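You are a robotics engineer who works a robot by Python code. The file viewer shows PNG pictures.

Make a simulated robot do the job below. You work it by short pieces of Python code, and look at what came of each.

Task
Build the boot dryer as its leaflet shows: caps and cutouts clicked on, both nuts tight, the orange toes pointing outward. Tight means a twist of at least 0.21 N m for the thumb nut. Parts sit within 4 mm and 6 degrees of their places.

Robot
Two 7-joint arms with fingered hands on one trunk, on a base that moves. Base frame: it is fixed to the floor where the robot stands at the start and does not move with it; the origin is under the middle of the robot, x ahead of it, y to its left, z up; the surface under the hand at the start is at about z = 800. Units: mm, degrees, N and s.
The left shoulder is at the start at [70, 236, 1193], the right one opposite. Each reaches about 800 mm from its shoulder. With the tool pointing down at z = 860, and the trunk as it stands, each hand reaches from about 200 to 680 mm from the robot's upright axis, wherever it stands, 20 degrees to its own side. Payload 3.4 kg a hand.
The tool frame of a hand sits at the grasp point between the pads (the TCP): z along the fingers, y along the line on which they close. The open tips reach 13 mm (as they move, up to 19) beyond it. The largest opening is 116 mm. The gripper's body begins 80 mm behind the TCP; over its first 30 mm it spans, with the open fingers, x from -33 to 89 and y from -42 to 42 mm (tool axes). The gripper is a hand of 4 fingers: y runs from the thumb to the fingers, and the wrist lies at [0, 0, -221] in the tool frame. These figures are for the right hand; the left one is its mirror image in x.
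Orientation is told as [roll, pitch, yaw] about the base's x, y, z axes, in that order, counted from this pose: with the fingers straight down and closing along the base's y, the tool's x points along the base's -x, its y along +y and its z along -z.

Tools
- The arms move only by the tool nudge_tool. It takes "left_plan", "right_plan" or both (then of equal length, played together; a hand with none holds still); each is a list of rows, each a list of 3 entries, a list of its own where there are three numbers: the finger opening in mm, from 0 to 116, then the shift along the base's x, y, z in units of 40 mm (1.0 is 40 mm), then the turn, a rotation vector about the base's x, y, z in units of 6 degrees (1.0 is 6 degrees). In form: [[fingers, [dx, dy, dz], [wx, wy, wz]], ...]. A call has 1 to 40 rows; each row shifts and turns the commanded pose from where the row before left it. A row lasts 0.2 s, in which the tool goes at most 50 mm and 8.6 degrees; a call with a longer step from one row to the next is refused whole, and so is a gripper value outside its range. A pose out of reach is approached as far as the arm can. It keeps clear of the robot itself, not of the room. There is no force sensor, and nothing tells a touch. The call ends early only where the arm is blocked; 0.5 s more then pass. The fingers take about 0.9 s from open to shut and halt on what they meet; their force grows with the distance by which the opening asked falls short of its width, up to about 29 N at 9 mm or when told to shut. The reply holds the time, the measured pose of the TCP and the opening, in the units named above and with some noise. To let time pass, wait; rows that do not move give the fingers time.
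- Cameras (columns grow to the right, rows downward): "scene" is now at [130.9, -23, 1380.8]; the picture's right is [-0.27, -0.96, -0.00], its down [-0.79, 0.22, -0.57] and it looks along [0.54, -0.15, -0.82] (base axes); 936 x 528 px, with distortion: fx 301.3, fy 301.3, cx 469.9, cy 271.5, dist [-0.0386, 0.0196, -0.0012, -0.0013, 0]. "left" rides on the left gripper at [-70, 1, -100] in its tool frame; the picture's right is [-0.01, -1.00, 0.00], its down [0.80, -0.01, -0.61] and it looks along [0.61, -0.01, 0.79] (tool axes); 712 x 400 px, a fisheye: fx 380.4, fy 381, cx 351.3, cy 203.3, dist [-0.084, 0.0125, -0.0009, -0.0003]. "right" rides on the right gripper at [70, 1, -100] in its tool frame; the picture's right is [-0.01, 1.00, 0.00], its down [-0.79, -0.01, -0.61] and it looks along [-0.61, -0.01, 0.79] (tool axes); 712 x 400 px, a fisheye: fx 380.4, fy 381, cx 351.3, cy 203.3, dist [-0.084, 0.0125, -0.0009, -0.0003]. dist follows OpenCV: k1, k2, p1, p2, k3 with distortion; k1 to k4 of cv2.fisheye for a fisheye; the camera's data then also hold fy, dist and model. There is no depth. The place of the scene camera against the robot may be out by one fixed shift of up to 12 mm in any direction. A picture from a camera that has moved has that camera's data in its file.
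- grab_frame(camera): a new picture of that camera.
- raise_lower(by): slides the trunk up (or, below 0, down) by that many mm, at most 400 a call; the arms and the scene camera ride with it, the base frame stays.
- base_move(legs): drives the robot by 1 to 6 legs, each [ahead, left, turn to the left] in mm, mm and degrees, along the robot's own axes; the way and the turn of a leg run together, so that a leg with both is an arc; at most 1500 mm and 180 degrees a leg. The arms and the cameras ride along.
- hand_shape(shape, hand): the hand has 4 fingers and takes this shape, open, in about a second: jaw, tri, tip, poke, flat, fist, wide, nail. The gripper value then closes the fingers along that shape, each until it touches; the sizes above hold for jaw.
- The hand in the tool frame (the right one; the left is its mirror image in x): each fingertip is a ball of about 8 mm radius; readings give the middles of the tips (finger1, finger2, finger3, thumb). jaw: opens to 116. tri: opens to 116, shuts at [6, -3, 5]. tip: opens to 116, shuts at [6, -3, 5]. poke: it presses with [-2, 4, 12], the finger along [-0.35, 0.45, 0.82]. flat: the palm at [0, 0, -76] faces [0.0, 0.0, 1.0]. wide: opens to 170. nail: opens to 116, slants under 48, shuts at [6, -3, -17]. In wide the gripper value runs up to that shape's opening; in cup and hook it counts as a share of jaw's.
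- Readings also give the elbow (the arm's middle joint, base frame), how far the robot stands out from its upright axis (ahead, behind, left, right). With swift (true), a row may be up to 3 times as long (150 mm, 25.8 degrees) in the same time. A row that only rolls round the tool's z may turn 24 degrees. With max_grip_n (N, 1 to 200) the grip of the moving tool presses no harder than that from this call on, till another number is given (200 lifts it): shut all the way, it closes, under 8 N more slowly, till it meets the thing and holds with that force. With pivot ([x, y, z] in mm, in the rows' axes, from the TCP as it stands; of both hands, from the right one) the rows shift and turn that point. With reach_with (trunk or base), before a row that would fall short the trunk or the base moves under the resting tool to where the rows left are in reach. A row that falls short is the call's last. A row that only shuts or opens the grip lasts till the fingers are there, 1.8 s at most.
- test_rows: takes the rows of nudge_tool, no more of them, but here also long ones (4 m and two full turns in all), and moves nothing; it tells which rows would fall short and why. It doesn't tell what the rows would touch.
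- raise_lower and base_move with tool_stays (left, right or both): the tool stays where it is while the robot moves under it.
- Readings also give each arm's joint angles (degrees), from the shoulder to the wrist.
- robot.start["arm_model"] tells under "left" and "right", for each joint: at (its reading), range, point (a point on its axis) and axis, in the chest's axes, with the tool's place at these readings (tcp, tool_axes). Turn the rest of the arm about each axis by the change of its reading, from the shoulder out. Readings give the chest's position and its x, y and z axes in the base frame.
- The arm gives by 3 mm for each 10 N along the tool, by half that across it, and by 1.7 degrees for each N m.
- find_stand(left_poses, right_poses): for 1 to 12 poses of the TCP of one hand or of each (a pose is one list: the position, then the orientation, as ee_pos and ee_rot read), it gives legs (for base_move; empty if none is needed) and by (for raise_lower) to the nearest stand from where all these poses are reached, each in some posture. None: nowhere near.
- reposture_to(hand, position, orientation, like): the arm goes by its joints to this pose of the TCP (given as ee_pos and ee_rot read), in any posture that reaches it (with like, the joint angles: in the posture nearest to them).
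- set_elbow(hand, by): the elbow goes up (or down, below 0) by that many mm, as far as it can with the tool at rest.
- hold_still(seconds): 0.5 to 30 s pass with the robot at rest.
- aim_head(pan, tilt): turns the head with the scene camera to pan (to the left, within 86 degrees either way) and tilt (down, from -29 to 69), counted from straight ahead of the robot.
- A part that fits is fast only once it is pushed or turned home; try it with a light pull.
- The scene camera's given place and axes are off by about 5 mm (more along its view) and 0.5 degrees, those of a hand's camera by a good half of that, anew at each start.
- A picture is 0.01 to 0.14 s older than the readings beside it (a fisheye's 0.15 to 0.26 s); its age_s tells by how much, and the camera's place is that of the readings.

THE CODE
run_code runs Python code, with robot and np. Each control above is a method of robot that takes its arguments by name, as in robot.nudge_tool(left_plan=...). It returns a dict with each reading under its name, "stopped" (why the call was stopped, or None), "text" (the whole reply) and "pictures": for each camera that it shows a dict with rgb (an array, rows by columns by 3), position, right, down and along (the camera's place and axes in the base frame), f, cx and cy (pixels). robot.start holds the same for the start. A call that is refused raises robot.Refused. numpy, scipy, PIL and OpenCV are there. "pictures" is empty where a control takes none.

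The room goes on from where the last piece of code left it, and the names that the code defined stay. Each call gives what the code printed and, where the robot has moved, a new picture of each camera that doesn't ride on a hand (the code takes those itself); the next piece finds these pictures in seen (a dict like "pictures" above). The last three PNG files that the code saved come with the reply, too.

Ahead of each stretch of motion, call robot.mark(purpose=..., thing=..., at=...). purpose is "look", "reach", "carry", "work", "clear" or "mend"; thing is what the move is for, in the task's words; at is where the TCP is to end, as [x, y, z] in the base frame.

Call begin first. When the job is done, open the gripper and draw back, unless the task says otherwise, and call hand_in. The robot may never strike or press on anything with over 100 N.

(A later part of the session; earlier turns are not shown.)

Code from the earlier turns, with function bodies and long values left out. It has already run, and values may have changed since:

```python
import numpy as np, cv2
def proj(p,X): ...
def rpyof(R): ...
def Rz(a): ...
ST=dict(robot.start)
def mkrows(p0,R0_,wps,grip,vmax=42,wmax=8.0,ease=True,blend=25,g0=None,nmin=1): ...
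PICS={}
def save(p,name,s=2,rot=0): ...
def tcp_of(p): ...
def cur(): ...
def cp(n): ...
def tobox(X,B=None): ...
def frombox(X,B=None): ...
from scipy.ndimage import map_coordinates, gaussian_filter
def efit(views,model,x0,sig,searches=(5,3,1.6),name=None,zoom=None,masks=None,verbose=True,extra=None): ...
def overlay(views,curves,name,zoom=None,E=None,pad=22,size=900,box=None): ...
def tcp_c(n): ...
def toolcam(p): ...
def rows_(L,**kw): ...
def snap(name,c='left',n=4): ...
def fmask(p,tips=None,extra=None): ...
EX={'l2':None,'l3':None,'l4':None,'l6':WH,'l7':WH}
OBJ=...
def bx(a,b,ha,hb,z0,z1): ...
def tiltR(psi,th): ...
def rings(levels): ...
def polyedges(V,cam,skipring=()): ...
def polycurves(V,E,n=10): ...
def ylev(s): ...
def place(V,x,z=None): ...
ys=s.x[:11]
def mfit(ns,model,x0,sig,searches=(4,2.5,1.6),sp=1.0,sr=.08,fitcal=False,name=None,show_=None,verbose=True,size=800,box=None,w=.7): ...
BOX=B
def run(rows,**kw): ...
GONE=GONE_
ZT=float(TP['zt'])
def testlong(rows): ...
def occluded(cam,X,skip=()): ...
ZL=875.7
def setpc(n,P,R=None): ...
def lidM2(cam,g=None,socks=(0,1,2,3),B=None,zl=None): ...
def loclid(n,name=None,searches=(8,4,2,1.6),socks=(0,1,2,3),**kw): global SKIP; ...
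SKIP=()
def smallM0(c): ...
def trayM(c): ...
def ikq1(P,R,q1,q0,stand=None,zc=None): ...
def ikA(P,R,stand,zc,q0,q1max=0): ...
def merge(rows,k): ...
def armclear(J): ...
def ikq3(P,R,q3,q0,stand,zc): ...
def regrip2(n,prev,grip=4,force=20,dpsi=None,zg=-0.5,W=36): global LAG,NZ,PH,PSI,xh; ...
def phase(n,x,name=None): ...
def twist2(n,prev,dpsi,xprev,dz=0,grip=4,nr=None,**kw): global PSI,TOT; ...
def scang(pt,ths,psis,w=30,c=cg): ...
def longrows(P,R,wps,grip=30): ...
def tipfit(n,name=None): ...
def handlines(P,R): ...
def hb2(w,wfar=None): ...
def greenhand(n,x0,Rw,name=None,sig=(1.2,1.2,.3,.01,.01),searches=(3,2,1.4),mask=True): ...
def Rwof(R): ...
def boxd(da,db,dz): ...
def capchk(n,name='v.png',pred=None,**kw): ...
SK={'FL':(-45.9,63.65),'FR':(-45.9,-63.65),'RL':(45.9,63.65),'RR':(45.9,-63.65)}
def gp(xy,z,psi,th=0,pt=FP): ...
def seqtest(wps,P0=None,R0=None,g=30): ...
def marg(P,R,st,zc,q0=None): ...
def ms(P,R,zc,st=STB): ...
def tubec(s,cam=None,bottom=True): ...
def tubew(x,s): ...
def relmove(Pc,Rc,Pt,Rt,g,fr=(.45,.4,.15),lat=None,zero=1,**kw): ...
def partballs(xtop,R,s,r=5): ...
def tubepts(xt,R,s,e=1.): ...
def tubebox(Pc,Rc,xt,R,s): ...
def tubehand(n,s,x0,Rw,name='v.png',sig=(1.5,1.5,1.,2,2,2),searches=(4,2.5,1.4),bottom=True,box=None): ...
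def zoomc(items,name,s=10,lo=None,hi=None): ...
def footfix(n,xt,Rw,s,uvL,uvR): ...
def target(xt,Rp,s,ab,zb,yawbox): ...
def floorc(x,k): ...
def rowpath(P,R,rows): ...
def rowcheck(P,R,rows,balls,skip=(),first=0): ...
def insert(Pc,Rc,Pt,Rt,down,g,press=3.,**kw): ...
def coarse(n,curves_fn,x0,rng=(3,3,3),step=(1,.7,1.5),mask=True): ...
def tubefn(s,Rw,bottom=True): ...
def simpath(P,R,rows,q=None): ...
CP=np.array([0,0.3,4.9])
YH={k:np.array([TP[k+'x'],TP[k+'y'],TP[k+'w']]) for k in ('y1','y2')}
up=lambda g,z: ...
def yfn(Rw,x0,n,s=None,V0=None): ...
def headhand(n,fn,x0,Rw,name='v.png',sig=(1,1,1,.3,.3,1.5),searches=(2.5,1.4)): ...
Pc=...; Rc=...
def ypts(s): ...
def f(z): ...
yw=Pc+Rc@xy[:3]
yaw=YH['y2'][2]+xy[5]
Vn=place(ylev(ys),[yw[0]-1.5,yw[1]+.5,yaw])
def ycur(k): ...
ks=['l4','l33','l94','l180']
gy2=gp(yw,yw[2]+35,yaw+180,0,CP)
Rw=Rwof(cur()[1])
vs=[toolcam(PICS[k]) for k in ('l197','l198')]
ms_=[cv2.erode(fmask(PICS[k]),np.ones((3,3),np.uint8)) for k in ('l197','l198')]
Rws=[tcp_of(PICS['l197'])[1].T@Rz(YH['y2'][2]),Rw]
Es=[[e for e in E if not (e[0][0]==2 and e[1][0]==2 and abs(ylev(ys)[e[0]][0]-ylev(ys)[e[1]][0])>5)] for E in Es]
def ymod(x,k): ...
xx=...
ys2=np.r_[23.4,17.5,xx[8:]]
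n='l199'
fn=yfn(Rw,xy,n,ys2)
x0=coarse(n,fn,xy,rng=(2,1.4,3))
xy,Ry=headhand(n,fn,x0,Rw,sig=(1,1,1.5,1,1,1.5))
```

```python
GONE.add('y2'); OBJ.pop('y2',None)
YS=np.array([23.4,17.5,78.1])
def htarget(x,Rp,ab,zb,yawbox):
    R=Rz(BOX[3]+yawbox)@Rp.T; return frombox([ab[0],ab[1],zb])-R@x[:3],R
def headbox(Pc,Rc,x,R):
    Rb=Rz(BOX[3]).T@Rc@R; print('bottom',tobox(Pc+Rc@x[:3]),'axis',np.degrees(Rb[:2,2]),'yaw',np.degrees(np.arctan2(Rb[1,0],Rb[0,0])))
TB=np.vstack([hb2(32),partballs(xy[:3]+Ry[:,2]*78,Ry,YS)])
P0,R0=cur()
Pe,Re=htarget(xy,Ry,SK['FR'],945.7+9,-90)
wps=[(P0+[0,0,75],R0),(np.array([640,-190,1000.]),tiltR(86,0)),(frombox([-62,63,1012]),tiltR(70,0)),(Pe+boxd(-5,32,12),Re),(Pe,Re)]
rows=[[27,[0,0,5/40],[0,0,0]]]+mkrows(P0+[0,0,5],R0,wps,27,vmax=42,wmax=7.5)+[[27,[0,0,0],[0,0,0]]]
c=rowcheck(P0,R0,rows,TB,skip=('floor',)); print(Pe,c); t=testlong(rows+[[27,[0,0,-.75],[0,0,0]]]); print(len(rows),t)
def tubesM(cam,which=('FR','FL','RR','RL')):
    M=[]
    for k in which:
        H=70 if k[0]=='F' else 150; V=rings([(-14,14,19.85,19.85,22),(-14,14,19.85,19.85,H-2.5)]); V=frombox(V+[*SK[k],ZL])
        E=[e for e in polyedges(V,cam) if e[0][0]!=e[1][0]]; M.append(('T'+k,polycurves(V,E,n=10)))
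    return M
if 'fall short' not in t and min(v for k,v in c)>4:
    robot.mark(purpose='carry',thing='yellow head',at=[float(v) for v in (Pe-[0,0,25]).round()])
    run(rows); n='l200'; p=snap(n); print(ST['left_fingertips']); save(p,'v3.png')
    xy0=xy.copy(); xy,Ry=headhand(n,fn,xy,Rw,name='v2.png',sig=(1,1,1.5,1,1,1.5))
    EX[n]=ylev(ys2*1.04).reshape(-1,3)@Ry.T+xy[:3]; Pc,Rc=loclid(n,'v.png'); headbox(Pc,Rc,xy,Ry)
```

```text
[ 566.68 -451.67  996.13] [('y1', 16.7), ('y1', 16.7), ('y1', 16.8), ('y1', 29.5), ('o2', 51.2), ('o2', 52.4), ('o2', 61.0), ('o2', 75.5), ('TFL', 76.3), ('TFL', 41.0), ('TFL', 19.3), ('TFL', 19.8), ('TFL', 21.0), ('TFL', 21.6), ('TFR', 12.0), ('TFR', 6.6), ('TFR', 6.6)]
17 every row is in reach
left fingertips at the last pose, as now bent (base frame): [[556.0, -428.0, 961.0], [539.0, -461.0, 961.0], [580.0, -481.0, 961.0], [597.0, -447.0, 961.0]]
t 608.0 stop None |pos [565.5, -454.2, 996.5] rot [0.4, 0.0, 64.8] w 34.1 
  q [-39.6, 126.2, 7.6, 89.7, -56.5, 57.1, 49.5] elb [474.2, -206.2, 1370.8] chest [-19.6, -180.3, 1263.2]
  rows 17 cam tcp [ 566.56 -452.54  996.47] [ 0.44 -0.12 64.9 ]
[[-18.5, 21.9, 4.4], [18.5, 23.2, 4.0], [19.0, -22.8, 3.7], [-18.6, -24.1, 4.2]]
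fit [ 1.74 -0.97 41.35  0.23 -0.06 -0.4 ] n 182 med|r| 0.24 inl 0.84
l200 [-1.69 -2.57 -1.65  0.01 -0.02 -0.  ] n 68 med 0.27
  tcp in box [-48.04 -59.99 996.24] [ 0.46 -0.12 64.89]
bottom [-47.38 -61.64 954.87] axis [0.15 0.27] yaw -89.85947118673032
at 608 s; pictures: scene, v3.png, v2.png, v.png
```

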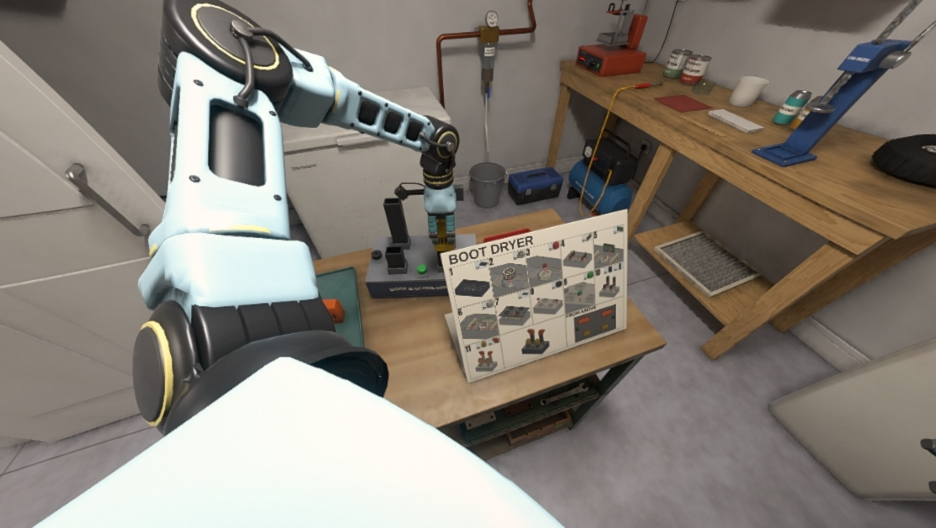

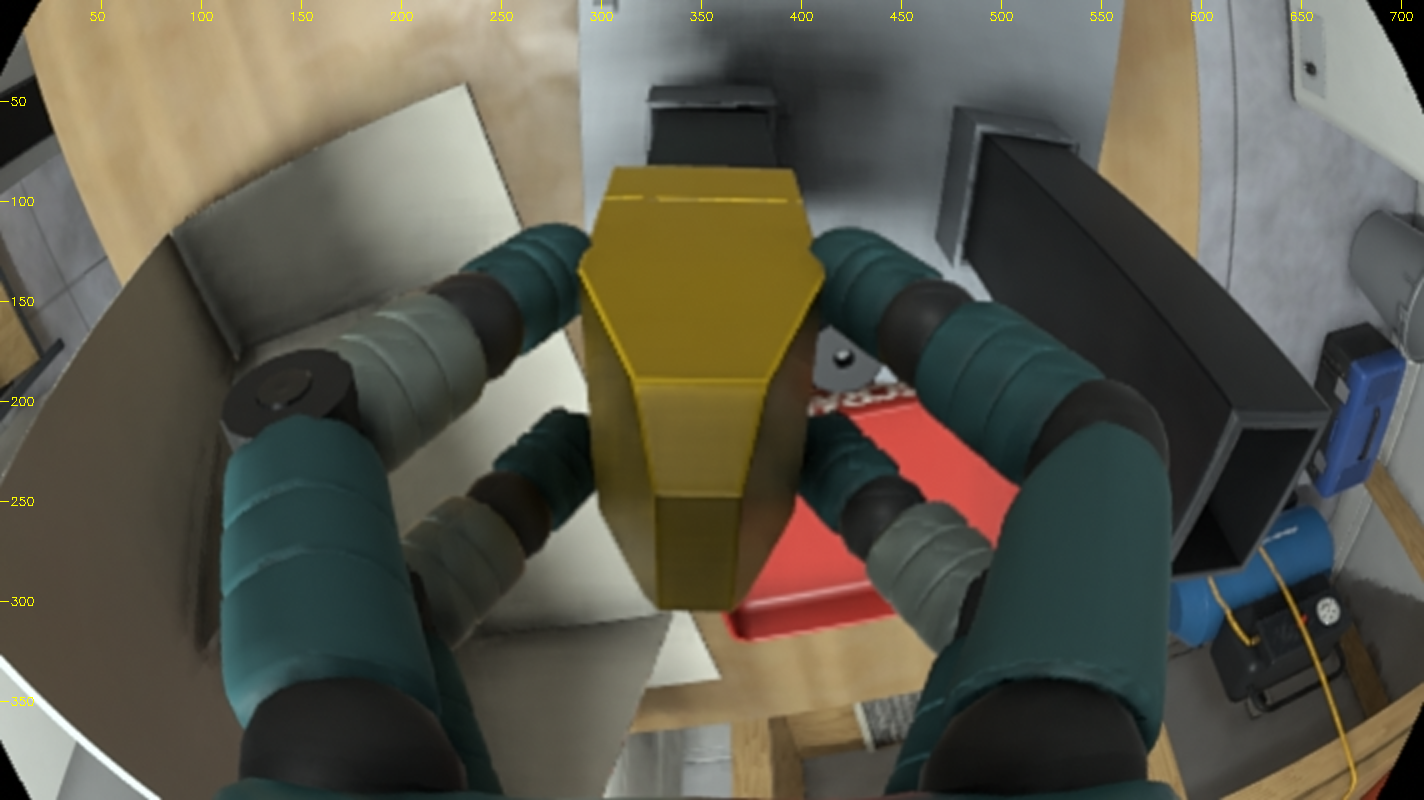

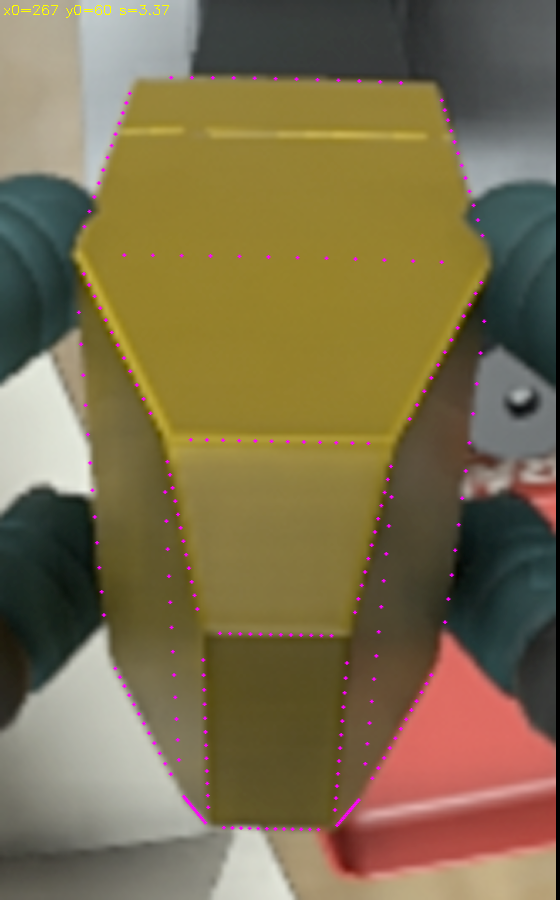

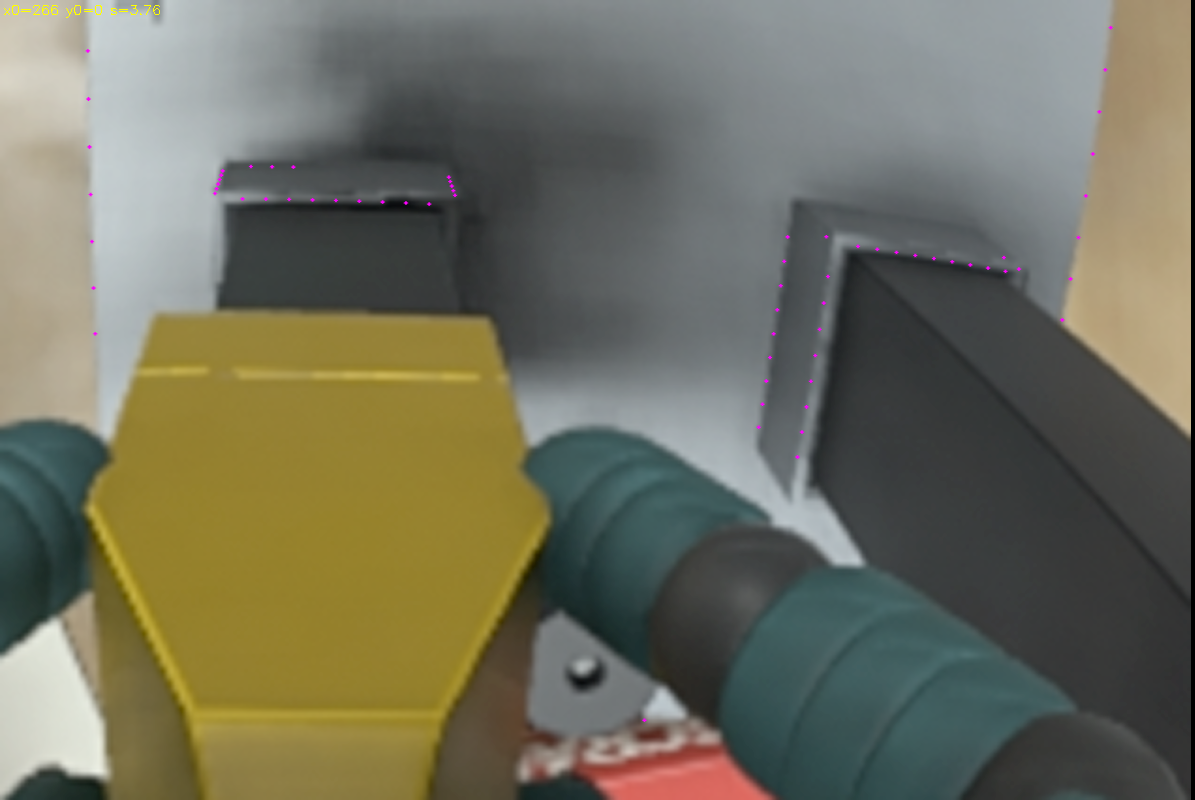

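```python
def locbox(n,name='v.png',which=('FR','FL','RR','RL'),rng=3,extra=None):
    global SKIP
    old=SKIP; SKIP=('box',); P,R=tcp_c(n); q0=cp(n); cam=q0['position']; Mo=lidM2(cam)+tubesM(cam,which)+(extra(cam) if extra else [])
    m=fmask(PICS[n],extra=EX.get(n)); X=[];T=[];W=[]
    for o,C in Mo:
        for c in C:
            c=c[0] if isinstance(c,tuple) else c; U=proj(q0,c); ok=~occluded(cam,c,skip=(o,))&(((c-cam)@q0['along'])>5)&(U[:,0]>8)&(U[:,0]<704)&(U[:,1]>8)&(U[:,1]<392)
            Uc=np.clip(U,0,[711,399]).astype(int); ok&=m[Uc[:,1],Uc[:,0]]==0; g=np.gradient(U,axis=0); X.append(c[ok]); T.append(g[ok])
    X=np.vstack(X); T=np.vstack(T); wt=np.minimum(np.linalg.norm(T,axis=1),8); T/=np.linalg.norm(T,axis=1,keepdims=True); N=np.c_[-T[:,1],T[:,0]]
    F=PICS[n].setdefault('_f',[gaussian_filter(q0['rgb'][...,c].astype(np.float32),0.5) for c in range(3)]); L=np.log(sum(F)/3+12); gx,gy=gaussian_filter(L,.6,order=(0,1)),gaussian_filter(L,.6,order=(1,0)); out=[]
    for da in np.arange(-rng,rng+.01,.4):
        for db in np.arange(-rng,rng+.01,.4):
            for dz in np.arange(-2,2.01,1):
                d=boxd(da,db,dz); U=proj(q0,X-d).T[::-1]; g=np.abs(map_coordinates(gx,U,order=1)*N[:,0]+map_coordinates(gy,U,order=1)*N[:,1]); out.append(((np.minimum(g,.12)*wt).sum(),da,db,dz))
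    out.sort(reverse=True); print('grid',np.round(out[:3],1).tolist()); setpc(n,P+boxd(*out[0][1:]),R)
    mfit([n],lambda x,c:Mo,[],[],searches=(1.6,1.3),sp=3.,sr=.1,name=name); SKIP=old; P,R=tcp_c(n); print('  tcp in box',tobox(P),rpyof(R)); return P,R
Pc,Rc=locbox('l200'); headbox(Pc,Rc,xy,Ry)
```

```text
grid [[50.7, -0.2, -2.2, 1.0], [50.6, -0.2, -2.2, 0.0], [50.5, 0.2, -2.6, 0.0]]
l200 [-2.06 -0.57 -0.63  0.1   0.    0.05] n 97 med 0.3
  tcp in box [-48.31 -62.05 996.52] [ 0.41 -0.21 64.87]
bottom [-47.62 -63.63 955.16] axis [0.09 0.18] yaw -89.88258124307542
at 608 s; pictures: v.png
```

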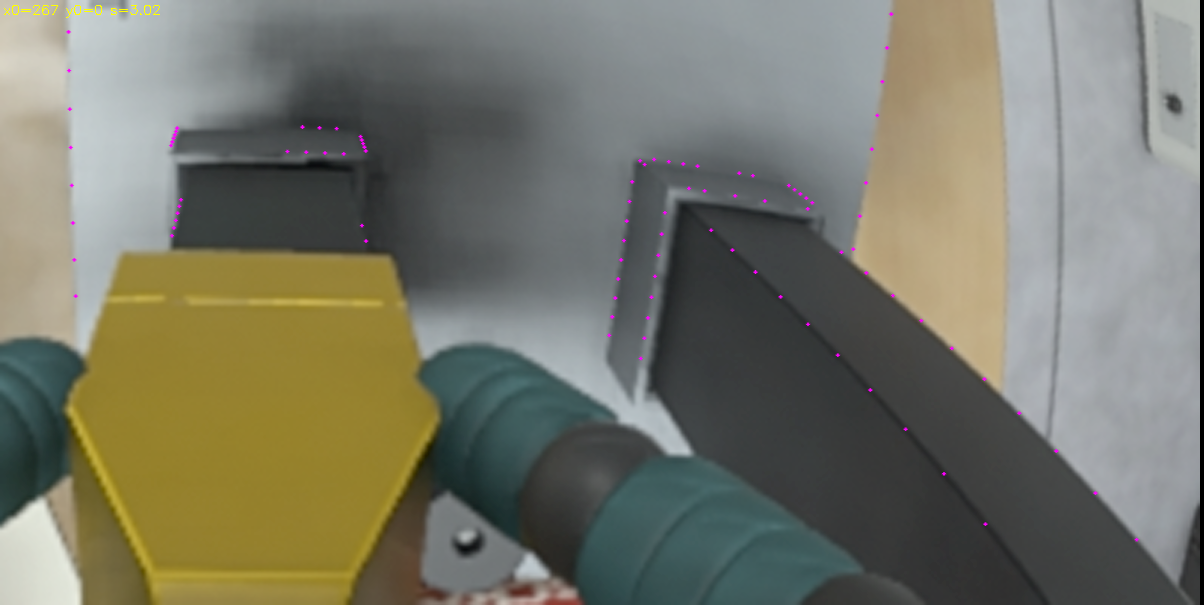

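```python
Pc=Pc+boxd(0,.4,0)
Pt,Rt=htarget(xy,Ry,(-46.1,-63.7),950.0,-90)
insert(Pc,Rc,Pt,Rt,950.0-929.7,27,press=3.)
n='l201'; p=snap(n); print(ST['left_fingertips']); x4,R4=headhand(n,fn,xy,Rw,name='v2.png',sig=(1,1,1.5,1,1,1.5))
EX[n]=ylev(ys2*1.04).reshape(-1,3)@R4.T+x4[:3]; setpc(n,Pt-[0,0,21]); Pc,Rc=locbox(n); headbox(Pc,Rc,x4,R4); print('commanded z',Pt[2]-23.3)
```

```text
d [ 1.05 -1.16 -5.15] w [ 0.12 -0.16 -0.12]
t 610.0 stop None |pos [568.8, -456.1, 969.1] rot [0.3, -0.1, 64.8] w 34.1 
  q [-45.3, 126.4, 8.9, 88.0, -56.5, 53.3, 49.0] elb [477.1, -216.1, 1361.7] chest [-19.3, -180.8, 1263.7]
  cam tcp [ 567.24 -453.48  969.08] [ 0.35  0.05 64.87]
[[-18.5, 21.9, 4.4], [18.5, 23.2, 4.0], [19.0, -22.8, 3.7], [-18.6, -24.1, 4.2]]
fit [ 1.54 -1.01 40.79  0.32 -0.21 -0.45] n 180 med|r| 0.22 inl 0.86
grid [[55.0, 0.2, 1.0, -2.0], [55.0, 0.6, 1.0, -2.0], [54.3, 0.2, 1.4, -1.0]]
l201 [-1.43 -1.75 -0.95  0.1   0.    0.08] n 98 med 0.29
  tcp in box [-46.69 -61.43 968.65] [ 0.3  -0.05 64.81]
bottom [-45.89 -62.93 927.86] axis [-0.1   0.48] yaw -89.98791167126531
commanded z 968.0701384159867
at 610 s; pictures: scene, v2.png, v.png
```

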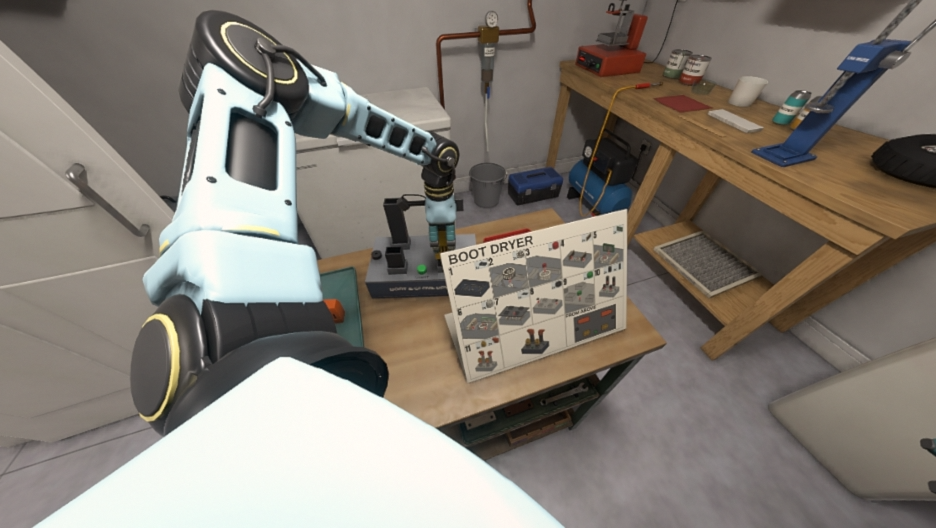

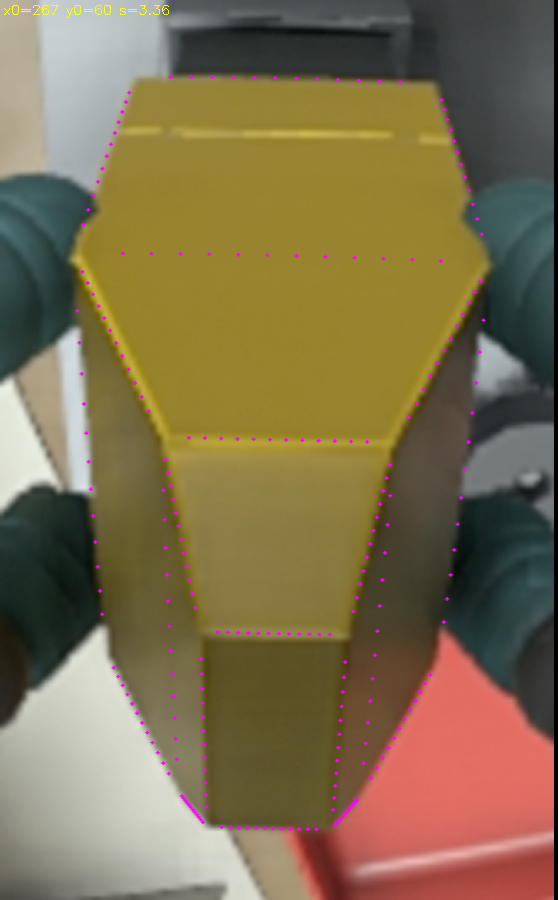

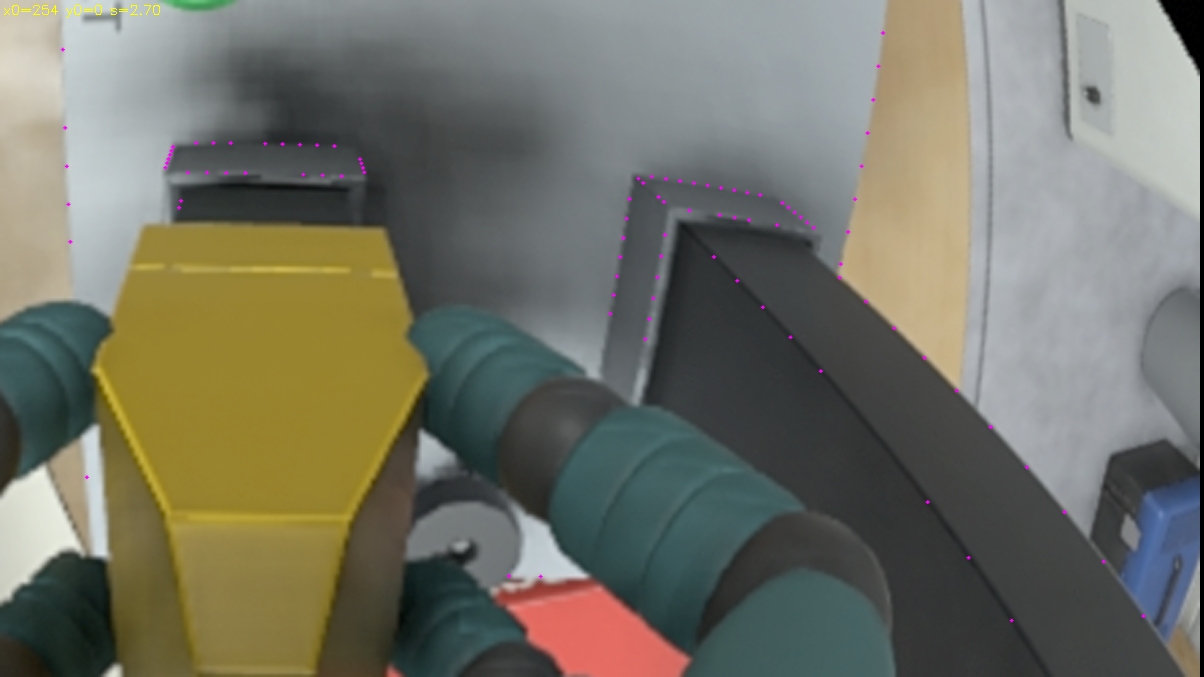

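```python
rows_([(27,[0,0,-3.],[0,0,0],1),(27,[0,0,0],[0,0,0],1)])
n='l202'; p=snap(n); print(ST['left_fingertips']); x5,R5=headhand(n,fn,x4,Rw,name=None,sig=(1,1,1.5,1,1,1.5))
EX[n]=ylev(ys2*1.04).reshape(-1,3)@R5.T+x5[:3]; setpc(n,Pc-[0,0,1]); Pc,Rc=locbox(n,rng=2); headbox(Pc,Rc,x5,R5); print('commanded z',Pt[2]-26.3)
```

```text
t 610.6 stop None |pos [568.7, -456.2, 968.8] rot [0.2, -0.1, 64.9] w 32.8 
  q [-45.6, 126.6, 9.0, 87.8, -56.5, 53.2, 49.1] elb [474.5, -216.3, 1361.7] chest [-21.2, -180.3, 1262.8]
  cam tcp [ 568.01 -454.3   968.12] [ 0.12 -0.   64.92]
[[-18.5, 21.9, 4.4], [18.5, 23.2, 4.0], [19.0, -22.8, 3.7], [-18.6, -24.1, 4.2]]
fit [ 1.54 -0.93 40.86  0.1   0.14 -0.46] n 185 med|r| 0.2 inl 0.86
grid [[55.1, 0.4, -0.0, 0.0], [55.0, -0.4, -0.4, 1.0], [54.9, -0.0, 0.4, 1.0]]
l202 [-2.65 -1.57 -1.66  0.1  -0.01  0.07] n 97 med 0.28
  tcp in box [-46.89 -61.59 968.37] [ 0.08 -0.1  64.86]
bottom [-46.   -63.05 927.51] axis [-0.09  0.09] yaw -89.9444812583793
commanded z 965.0701384159867
at 611 s; pictures: scene, v.png
```

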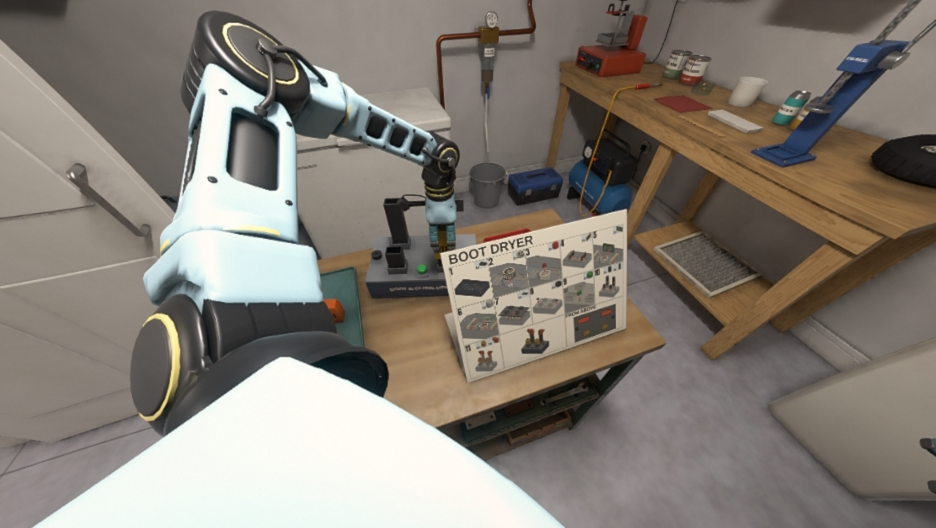

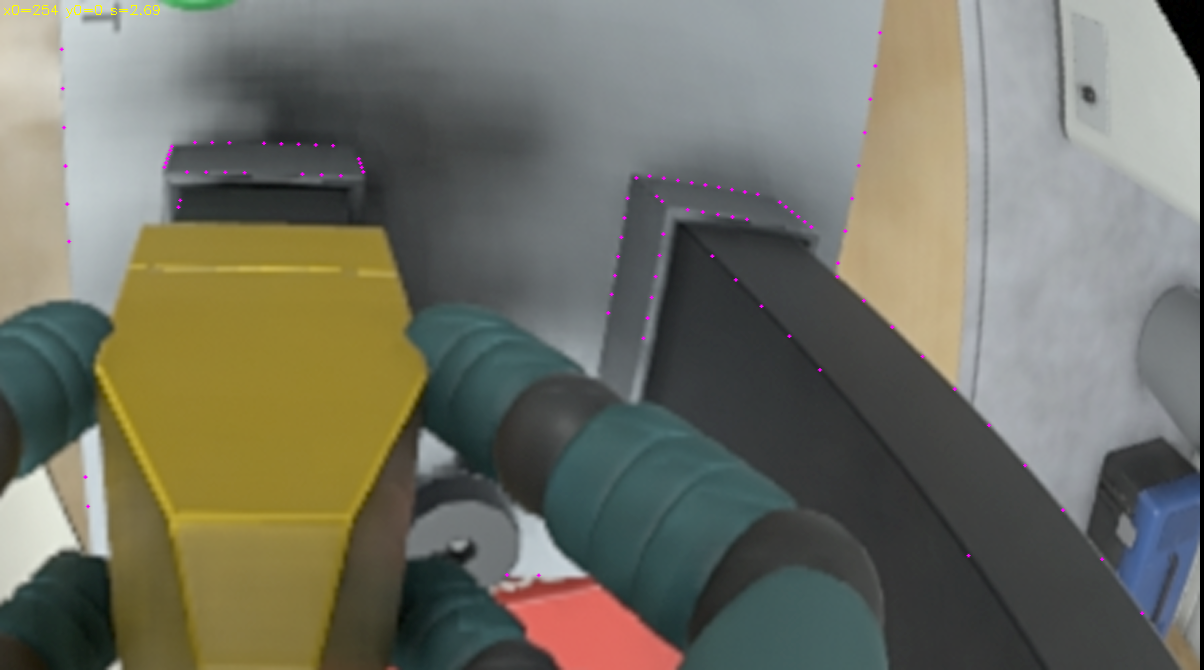

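```python
robot.mark(purpose='clear',thing='yellow head',at=[590,-410,1010])
rows_([(27,[0,0,3.],[0,0,0],1)]); rows_([(52,[0,0,0],[0,0,0],3)],max_grip_n=200); print(ST['left_fingertips'])
def yobj(a,b): return [bx(a,b,17.7,23.6,927,974),bx(a,b,14,22.5,974,985),bx(a,b,10,21,985,996),bx(a,b,7,16,996,1006)]
OBJ['YFR']=yobj(-45.9,-63.65)
n='l203'; p=snap(n); save(p,'v.png')
# where the second yellow head stood in the last picture that showed it
q=cp('l180'); Vy=lambda x:place(ylev(ys),x); E=polyedges(Vy(YH['y1']),q['position']); print(efit(q,lambda x,k:polycurves(Vy(x),E,n=10),YH['y1'],[2,2,2],searches=(3,1.5),masks=[fmask(PICS['l180'])]))
P0,R0=cur(); gy1=gp(YH['y1'],ZT+35,59.5,0,CP)
wps=[(P0+boxd(0,4,30),R0),(P0+boxd(0,70,52),R0),(P0+boxd(0,200,45),tiltR(63,0)),(gy1[0]+[-4,-30,84],gy1[1]),up(gy1,62)]
rows=[[52,[0,0,10/40],[0,0,0]]]+mkrows(P0+[0,0,10],R0,wps,52,vmax=46,wmax=8.3,blend=16)+[[52,[0,0,0],[0,0,0]]]
for r_ in rows[8:]: r_[0]=48.
c=rowcheck(Pc,Rc,rows,hb2(51)); print(c); t=testlong(rows+[[48,[0,0,-1.6],[0,0,0]]]); print(len(rows),t)
```

```text
t 611.1 stop None |pos [568.9, -456.3, 969.0] rot [0.2, -0.1, 64.9] w 32.8 
  q [-45.3, 126.6, 8.9, 88.1, -56.6, 53.2, 49.2] elb [477.3, -219.1, 1361.8] chest [-20.0, -181.2, 1263.5]
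  cam tcp [ 568.23 -454.39  968.34] [ 0.13 -0.06 64.92]
t 612.6 stop None |pos [568.5, -454.7, 967.1] rot [0.3, -0.1, 64.9] w 52.6 
  q [-45.2, 126.5, 8.7, 88.2, -56.7, 53.0, 49.2] elb [477.3, -219.1, 1361.8] chest [-18.3, -182.4, 1263.7]
  cam tcp [ 567.66 -452.56  966.7 ] [ 0.28 -0.02 64.91]
[[-19.3, 35.0, 3.8], [18.9, 33.9, 4.1], [18.9, -34.9, 3.8], [-19.4, -33.6, 4.6]]
fit [ 684.59   48.27 -120.58] n 170 med|r| 0.3 inl 0.88
[ 684.59   48.27 -120.58]
[('YFR', 6.6), ('YFR', 7.2), ('YFR', 13.7), ('YFR', 24.5), ('TRL', 31.2), ('TRL', 30.9), ('TRL', 36.6), ('TRL', 67.5), ('TFL', 101.0), ('o2', 94.9), ('o2', 84.1), ('y1', 74.0), ('y1', 45.4), ('y1', 32.3), ('y1', 26.9), ('y1', 26.9)]
16 every row is in reach
left fingertips at the last pose, as now bent (base frame): [[667.0, 79.0, 841.0], [647.0, 47.0, 840.0], [706.0, 12.0, 841.0], [725.0, 45.0, 841.0]]
at 613 s; pictures: scene, v.png
```

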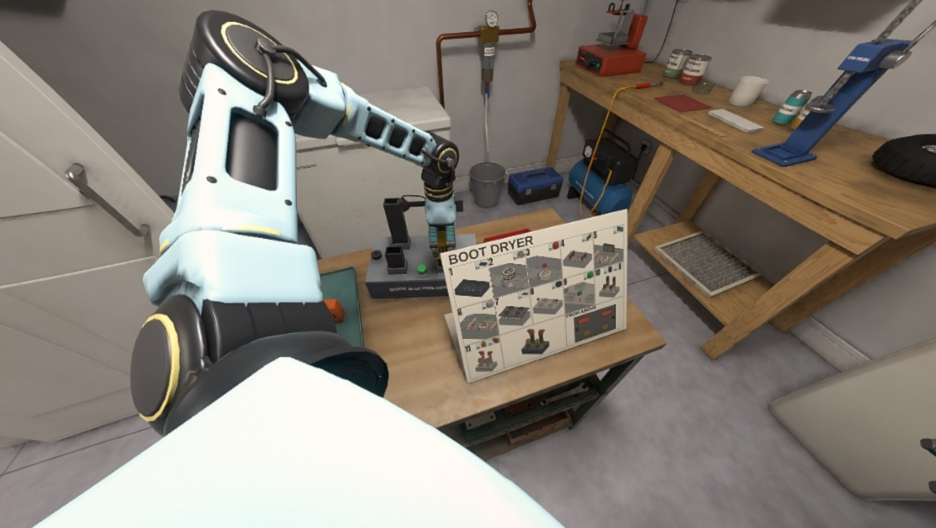

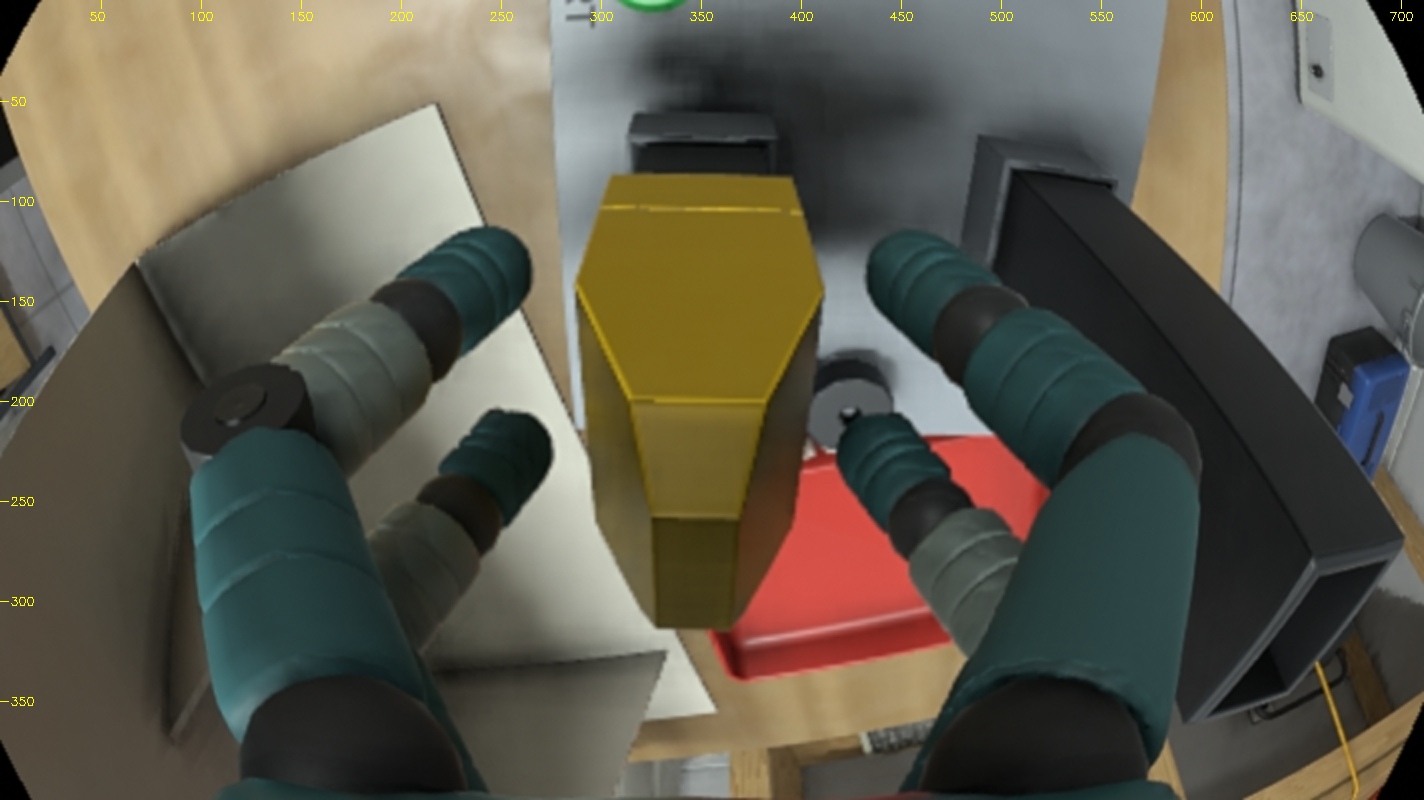

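```python
robot.mark(purpose='reach',thing='yellow head',at=[float(v) for v in gy1[0].round()])
run(rows); n='l204'; p=snap(n); Pc,Rc=cur()
Rw=Rc.T@Rz(YH['y1'][2]); x0=np.r_[(np.r_[YH['y1'][:2],ZT-2]-Pc)@Rc,0,0,0]; print(x0); fn=yfn(Rw,x0,n,ys2)
x0=coarse(n,fn,x0,rng=(4,3.5,3)); xy,Ry=headhand(n,fn,x0,Rw,sig=(1,1,1.5,.1,.1,1.5))
```

```text
t 616.2 stop None |pos [684.9, 44.9, 906.1] rot [-0.3, -0.1, 59.5] w 48.7 
  q [43.4, 112.7, -114.7, 63.2, -27.5, 47.6, -41.4] elb [448.6, -9.2, 1314.4] chest [-18.9, -179.3, 1263.7]
  rows 16 cam tcp [685.11  47.35 906.67] [-0.21  0.04 59.5 ]
[ -0.61   1.06 101.78   0.     0.     0.  ]
coarse [[61.4, -2.0, 0.0, 0.8], [61.4, -1.5, -0.3, 2.2], [61.2, -1.5, 0.0, 2.2]]
fit [ -3.42   0.84 101.98   0.3    0.63  -0.83] n 188 med|r| 0.24 inl 0.86
at 616 s; pictures: scene, v.png
```

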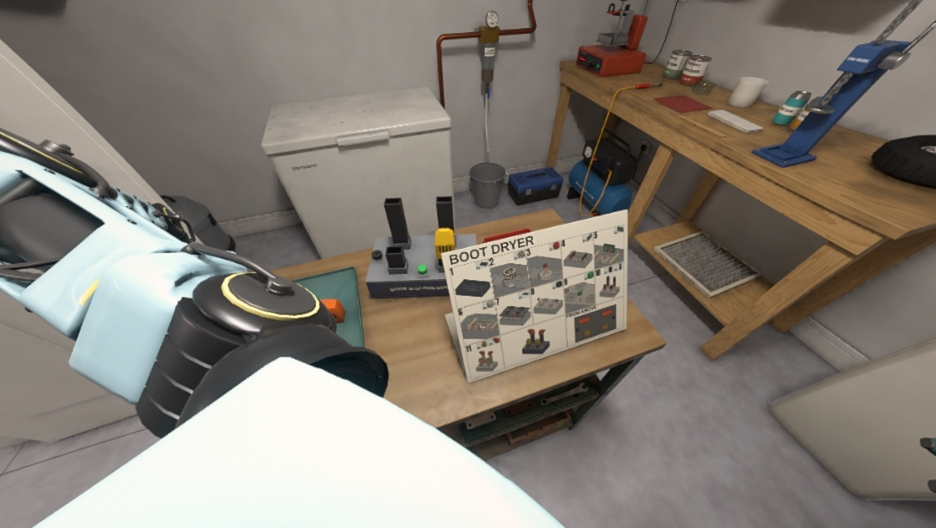

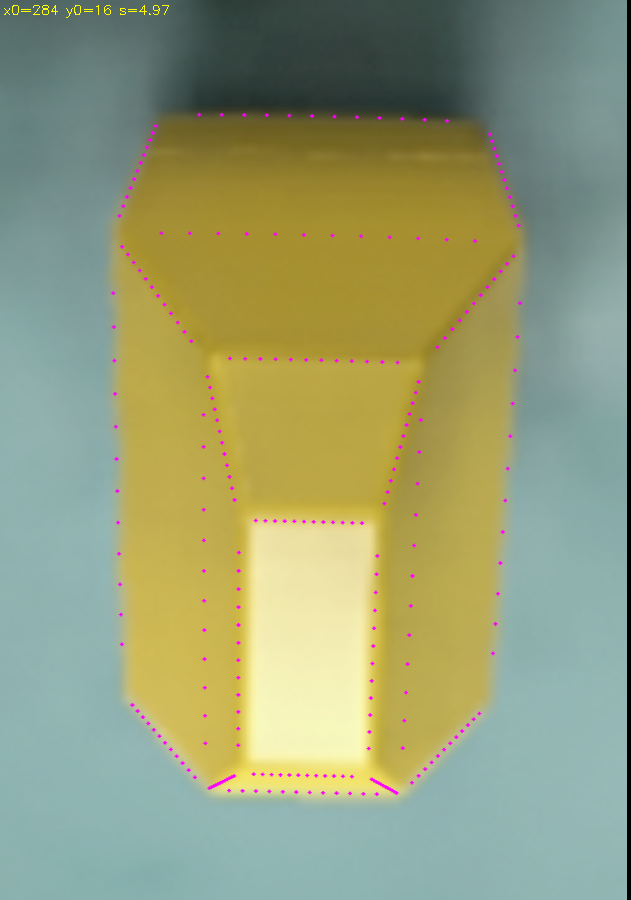

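```python
yw=Pc+Rc@(xy[:3]+[.4,0,.4]); gy1=gp(yw,yw[2]+36,YH['y1'][2]+xy[5]+180,0,CP+[0,-.5,0])
relmove(Pc,Rc,gy1[0],gy1[1],48,fr=(.17,.35,.33,.15),lat=(.7,.3,0,0))
n='l205'; p=snap(n); Rw=Rwof(cur()[1]); x0=np.array([0,0,40.9,0,0,0]); fn=yfn(Rw,x0,n,ys2); x0=coarse(n,fn,x0); xy,Ry=headhand(n,fn,x0,Rw,sig=(1,1,1.5,.1,.1,1.5)); print(ST['left_fingertips'])
```

```text
d [  0.93   2.88 -61.48] w [ 0.14  0.16 -0.79]
t 618.2 stop None |pos [686.0, 48.9, 846.5] rot [0.1, -0.1, 58.8] w 48.8 
  q [53.9, 101.0, -135.1, 52.8, -13.4, 44.4, -49.9] elb [465.7, -31.8, 1266.4] chest [-18.7, -179.2, 1263.7]
  cam tcp [686.74  49.67 848.09] [ 0.18 -0.1  58.74]
coarse [[105.4, 1.5, -0.9, 1.5], [102.9, 2.0, -0.9, 2.2], [102.8, 1.0, -0.9, 1.5]]
fit [ 0.95 -0.51 42.13 -0.22 -0.06  0.19] n 217 med|r| 0.23 inl 0.94
[[-19.0, 32.1, 4.9], [18.8, 32.2, 3.5], [18.6, -31.8, 3.6], [-18.7, -32.1, 4.3]]
at 618 s; pictures: scene, v.png
```

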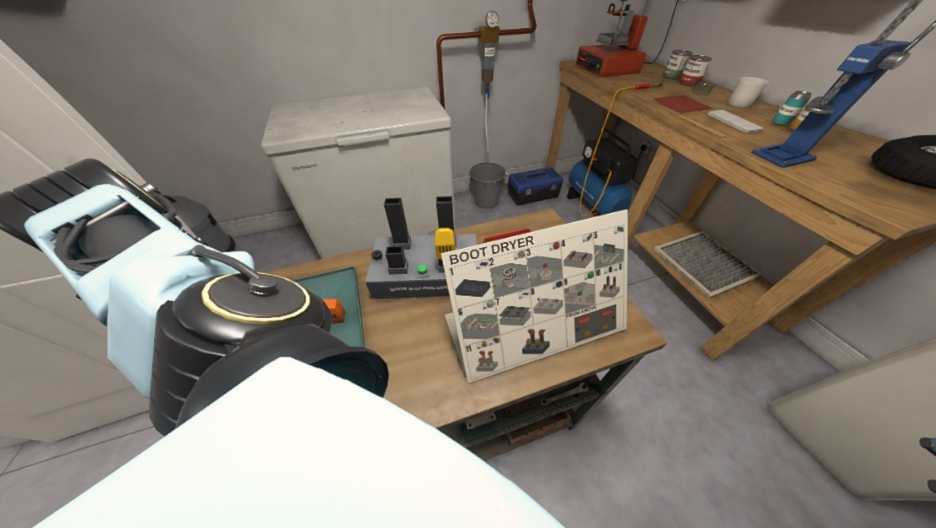

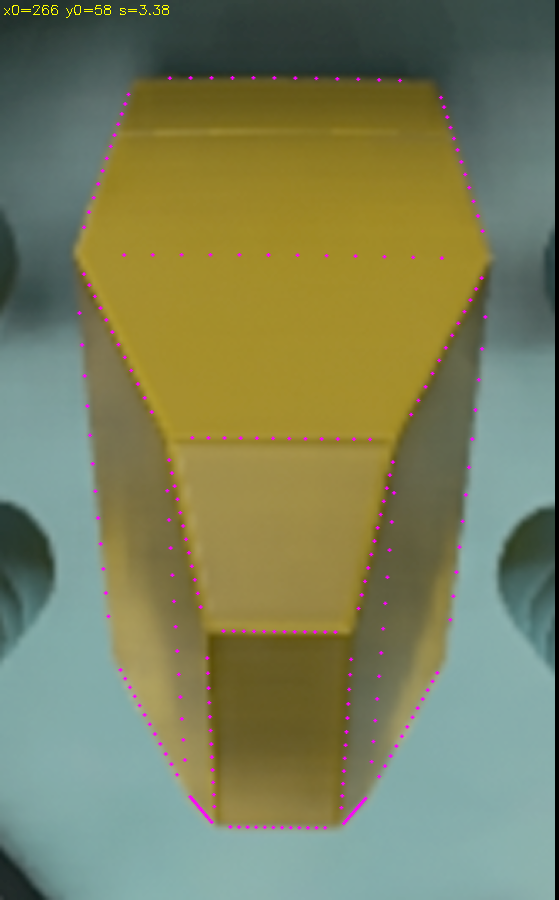

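```python
R=cur()[1]; d=R@np.array([.9,0,0]); d[2]=-1
rows_([(39,d,[0,0,0],1),(27,[0,0,0],[0,0,0],1),(27,[0,0,0],[0,0,0],3)],max_grip_n=10)
n='l206'; p=snap(n); x0=coarse(n,fn,xy+[-.9,0,-1,0,0,0],rng=(2,1.4,3)); xy,Ry=headhand(n,fn,x0,Rw,sig=(1,1,1.5,1,1,1.5)); print(ST['left_fingertips'])
GONE.add('y1'); OBJ.pop('y1',None)
TB=np.vstack([hb2(32),partballs(xy[:3]+Ry[:,2]*78,Ry,YS)])
P0,R0=cur()
Pe,Re=htarget(xy,Ry,SK['FL'],945.7+9,-90)
wps=[(P0+[0,0,45],R0),(np.array([660,-130,975.]),tiltR(61,0)),(Pe+boxd(-3,45,14),Re),(Pe,Re)]
rows=[[27,[0,0,5/40],[0,0,0]]]+mkrows(P0+[0,0,5],R0,wps,27,vmax=42,wmax=7.5)+[[27,[0,0,0],[0,0,0]]]
c=rowcheck(P0,R0,rows,TB,skip=('floor',)); print(Pe,c); t=testlong(rows+[[27,[0,0,-.8],[0,0,0]]]); print(len(rows),t)
```

```text
t 619.9 stop None |pos [687.9, 47.2, 845.6] rot [0.2, -0.1, 58.8] w 32.7 
  q [54.1, 100.7, -135.7, 52.7, -12.9, 44.2, -50.0] elb [470.5, -32.9, 1266.7] chest [-18.7, -179.3, 1263.7]
  cam tcp [686.77  47.13 845.27] [ 0.1  -0.04 58.71]
coarse [[78.1, 0.0, 0.0, -0.8], [77.9, 0.0, 0.4, -0.8], [77.7, 1.0, 0.0, 0.0]]
fit [-0.44 -0.38 40.07 -0.16 -0.03 -0.47] n 182 med|r| 0.23 inl 0.92
[[-19.1, 22.6, 4.6], [19.0, 22.7, 3.8], [18.8, -22.4, 4.3], [-18.8, -23.6, 5.1]]
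[ 621.14 -338.84  994.77] [('rim', 23.6), ('rim', 24.1), ('rim', 38.9), ('rim', 74.9), ('o2', 51.8), ('o2', 45.9), ('o2', 51.9), ('o2', 68.5), ('box', 79.3), ('TFL', 51.5), ('TFL', 23.3), ('TFL', 11.6), ('TFL', 6.6), ('TFL', 6.6)]
14 every row is in reach
left fingertips at the last pose, as now bent (base frame): [[608.0, -311.0, 959.0], [592.0, -346.0, 959.0], [634.0, -365.0, 959.0], [650.0, -331.0, 959.0]]
at 620 s; pictures: scene, v.png
```

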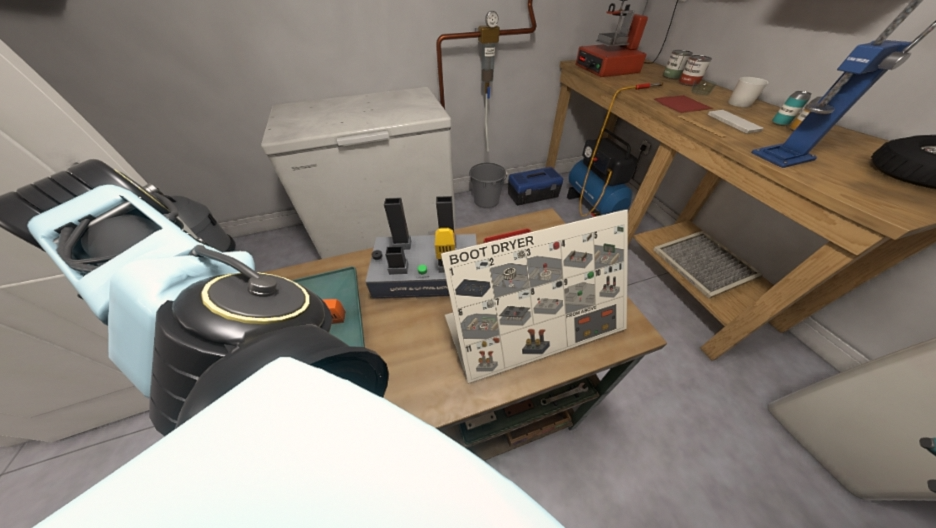

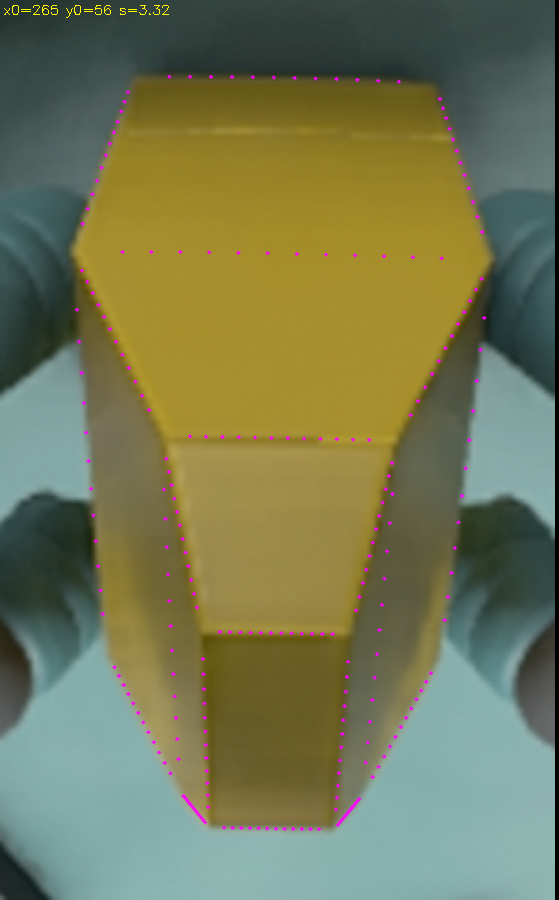

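```python
robot.mark(purpose='carry',thing='yellow head',at=[float(v) for v in (Pe-[0,0,27]).round()])
run(rows); n='l207'; p=snap(n); print(ST['left_fingertips']); save(p,'v3.png')
xy0=xy.copy(); xy,Ry=headhand(n,fn,xy,Rw,name=None,sig=(1,1,1.5,1,1,1.5))
EX[n]=ylev(ys2*1.04).reshape(-1,3)@Ry.T+xy[:3]; setpc(n,cur()[0]+boxd(-2,1.5,0)); Pc,Rc=locbox(n,which=('FL','RR','RL'),rng=4); headbox(Pc,Rc,xy,Ry)
```

```text
t 623.1 stop None |pos [621.3, -336.7, 995.2] rot [0.0, -0.3, 64.6] w 32.7 
  q [-10.5, 118.7, -24.8, 95.0, -59.3, 55.6, 35.9] elb [471.6, -120.4, 1375.6] chest [-19.1, -181.3, 1263.6]
  rows 14 cam tcp [ 621.97 -336.28  996.02] [-0.01 -0.32 64.66]
[[-19.1, 22.6, 4.6], [19.0, 22.7, 3.8], [18.8, -22.4, 4.3], [-18.8, -23.6, 5.1]]
fit [-0.49 -0.57 40.19  0.02  0.04 -0.28] n 170 med|r| 0.22 inl 0.88
grid [[64.2, -0.8, 1.2, -1.0], [63.6, -0.4, 0.8, -2.0], [63.5, -1.2, 1.2, -1.0]]
l207 [-3.09 -2.49 -1.31  0.08  0.01 -0.01] n 113 med 0.3
  tcp in box [-49.73  68.66 995.47] [-0.01 -0.4  64.68]
bottom [-49.15  69.43 955.28] axis [-0.21 -0.35] yaw -89.95384896780152
at 623 s; pictures: scene, v3.png, v.png
```

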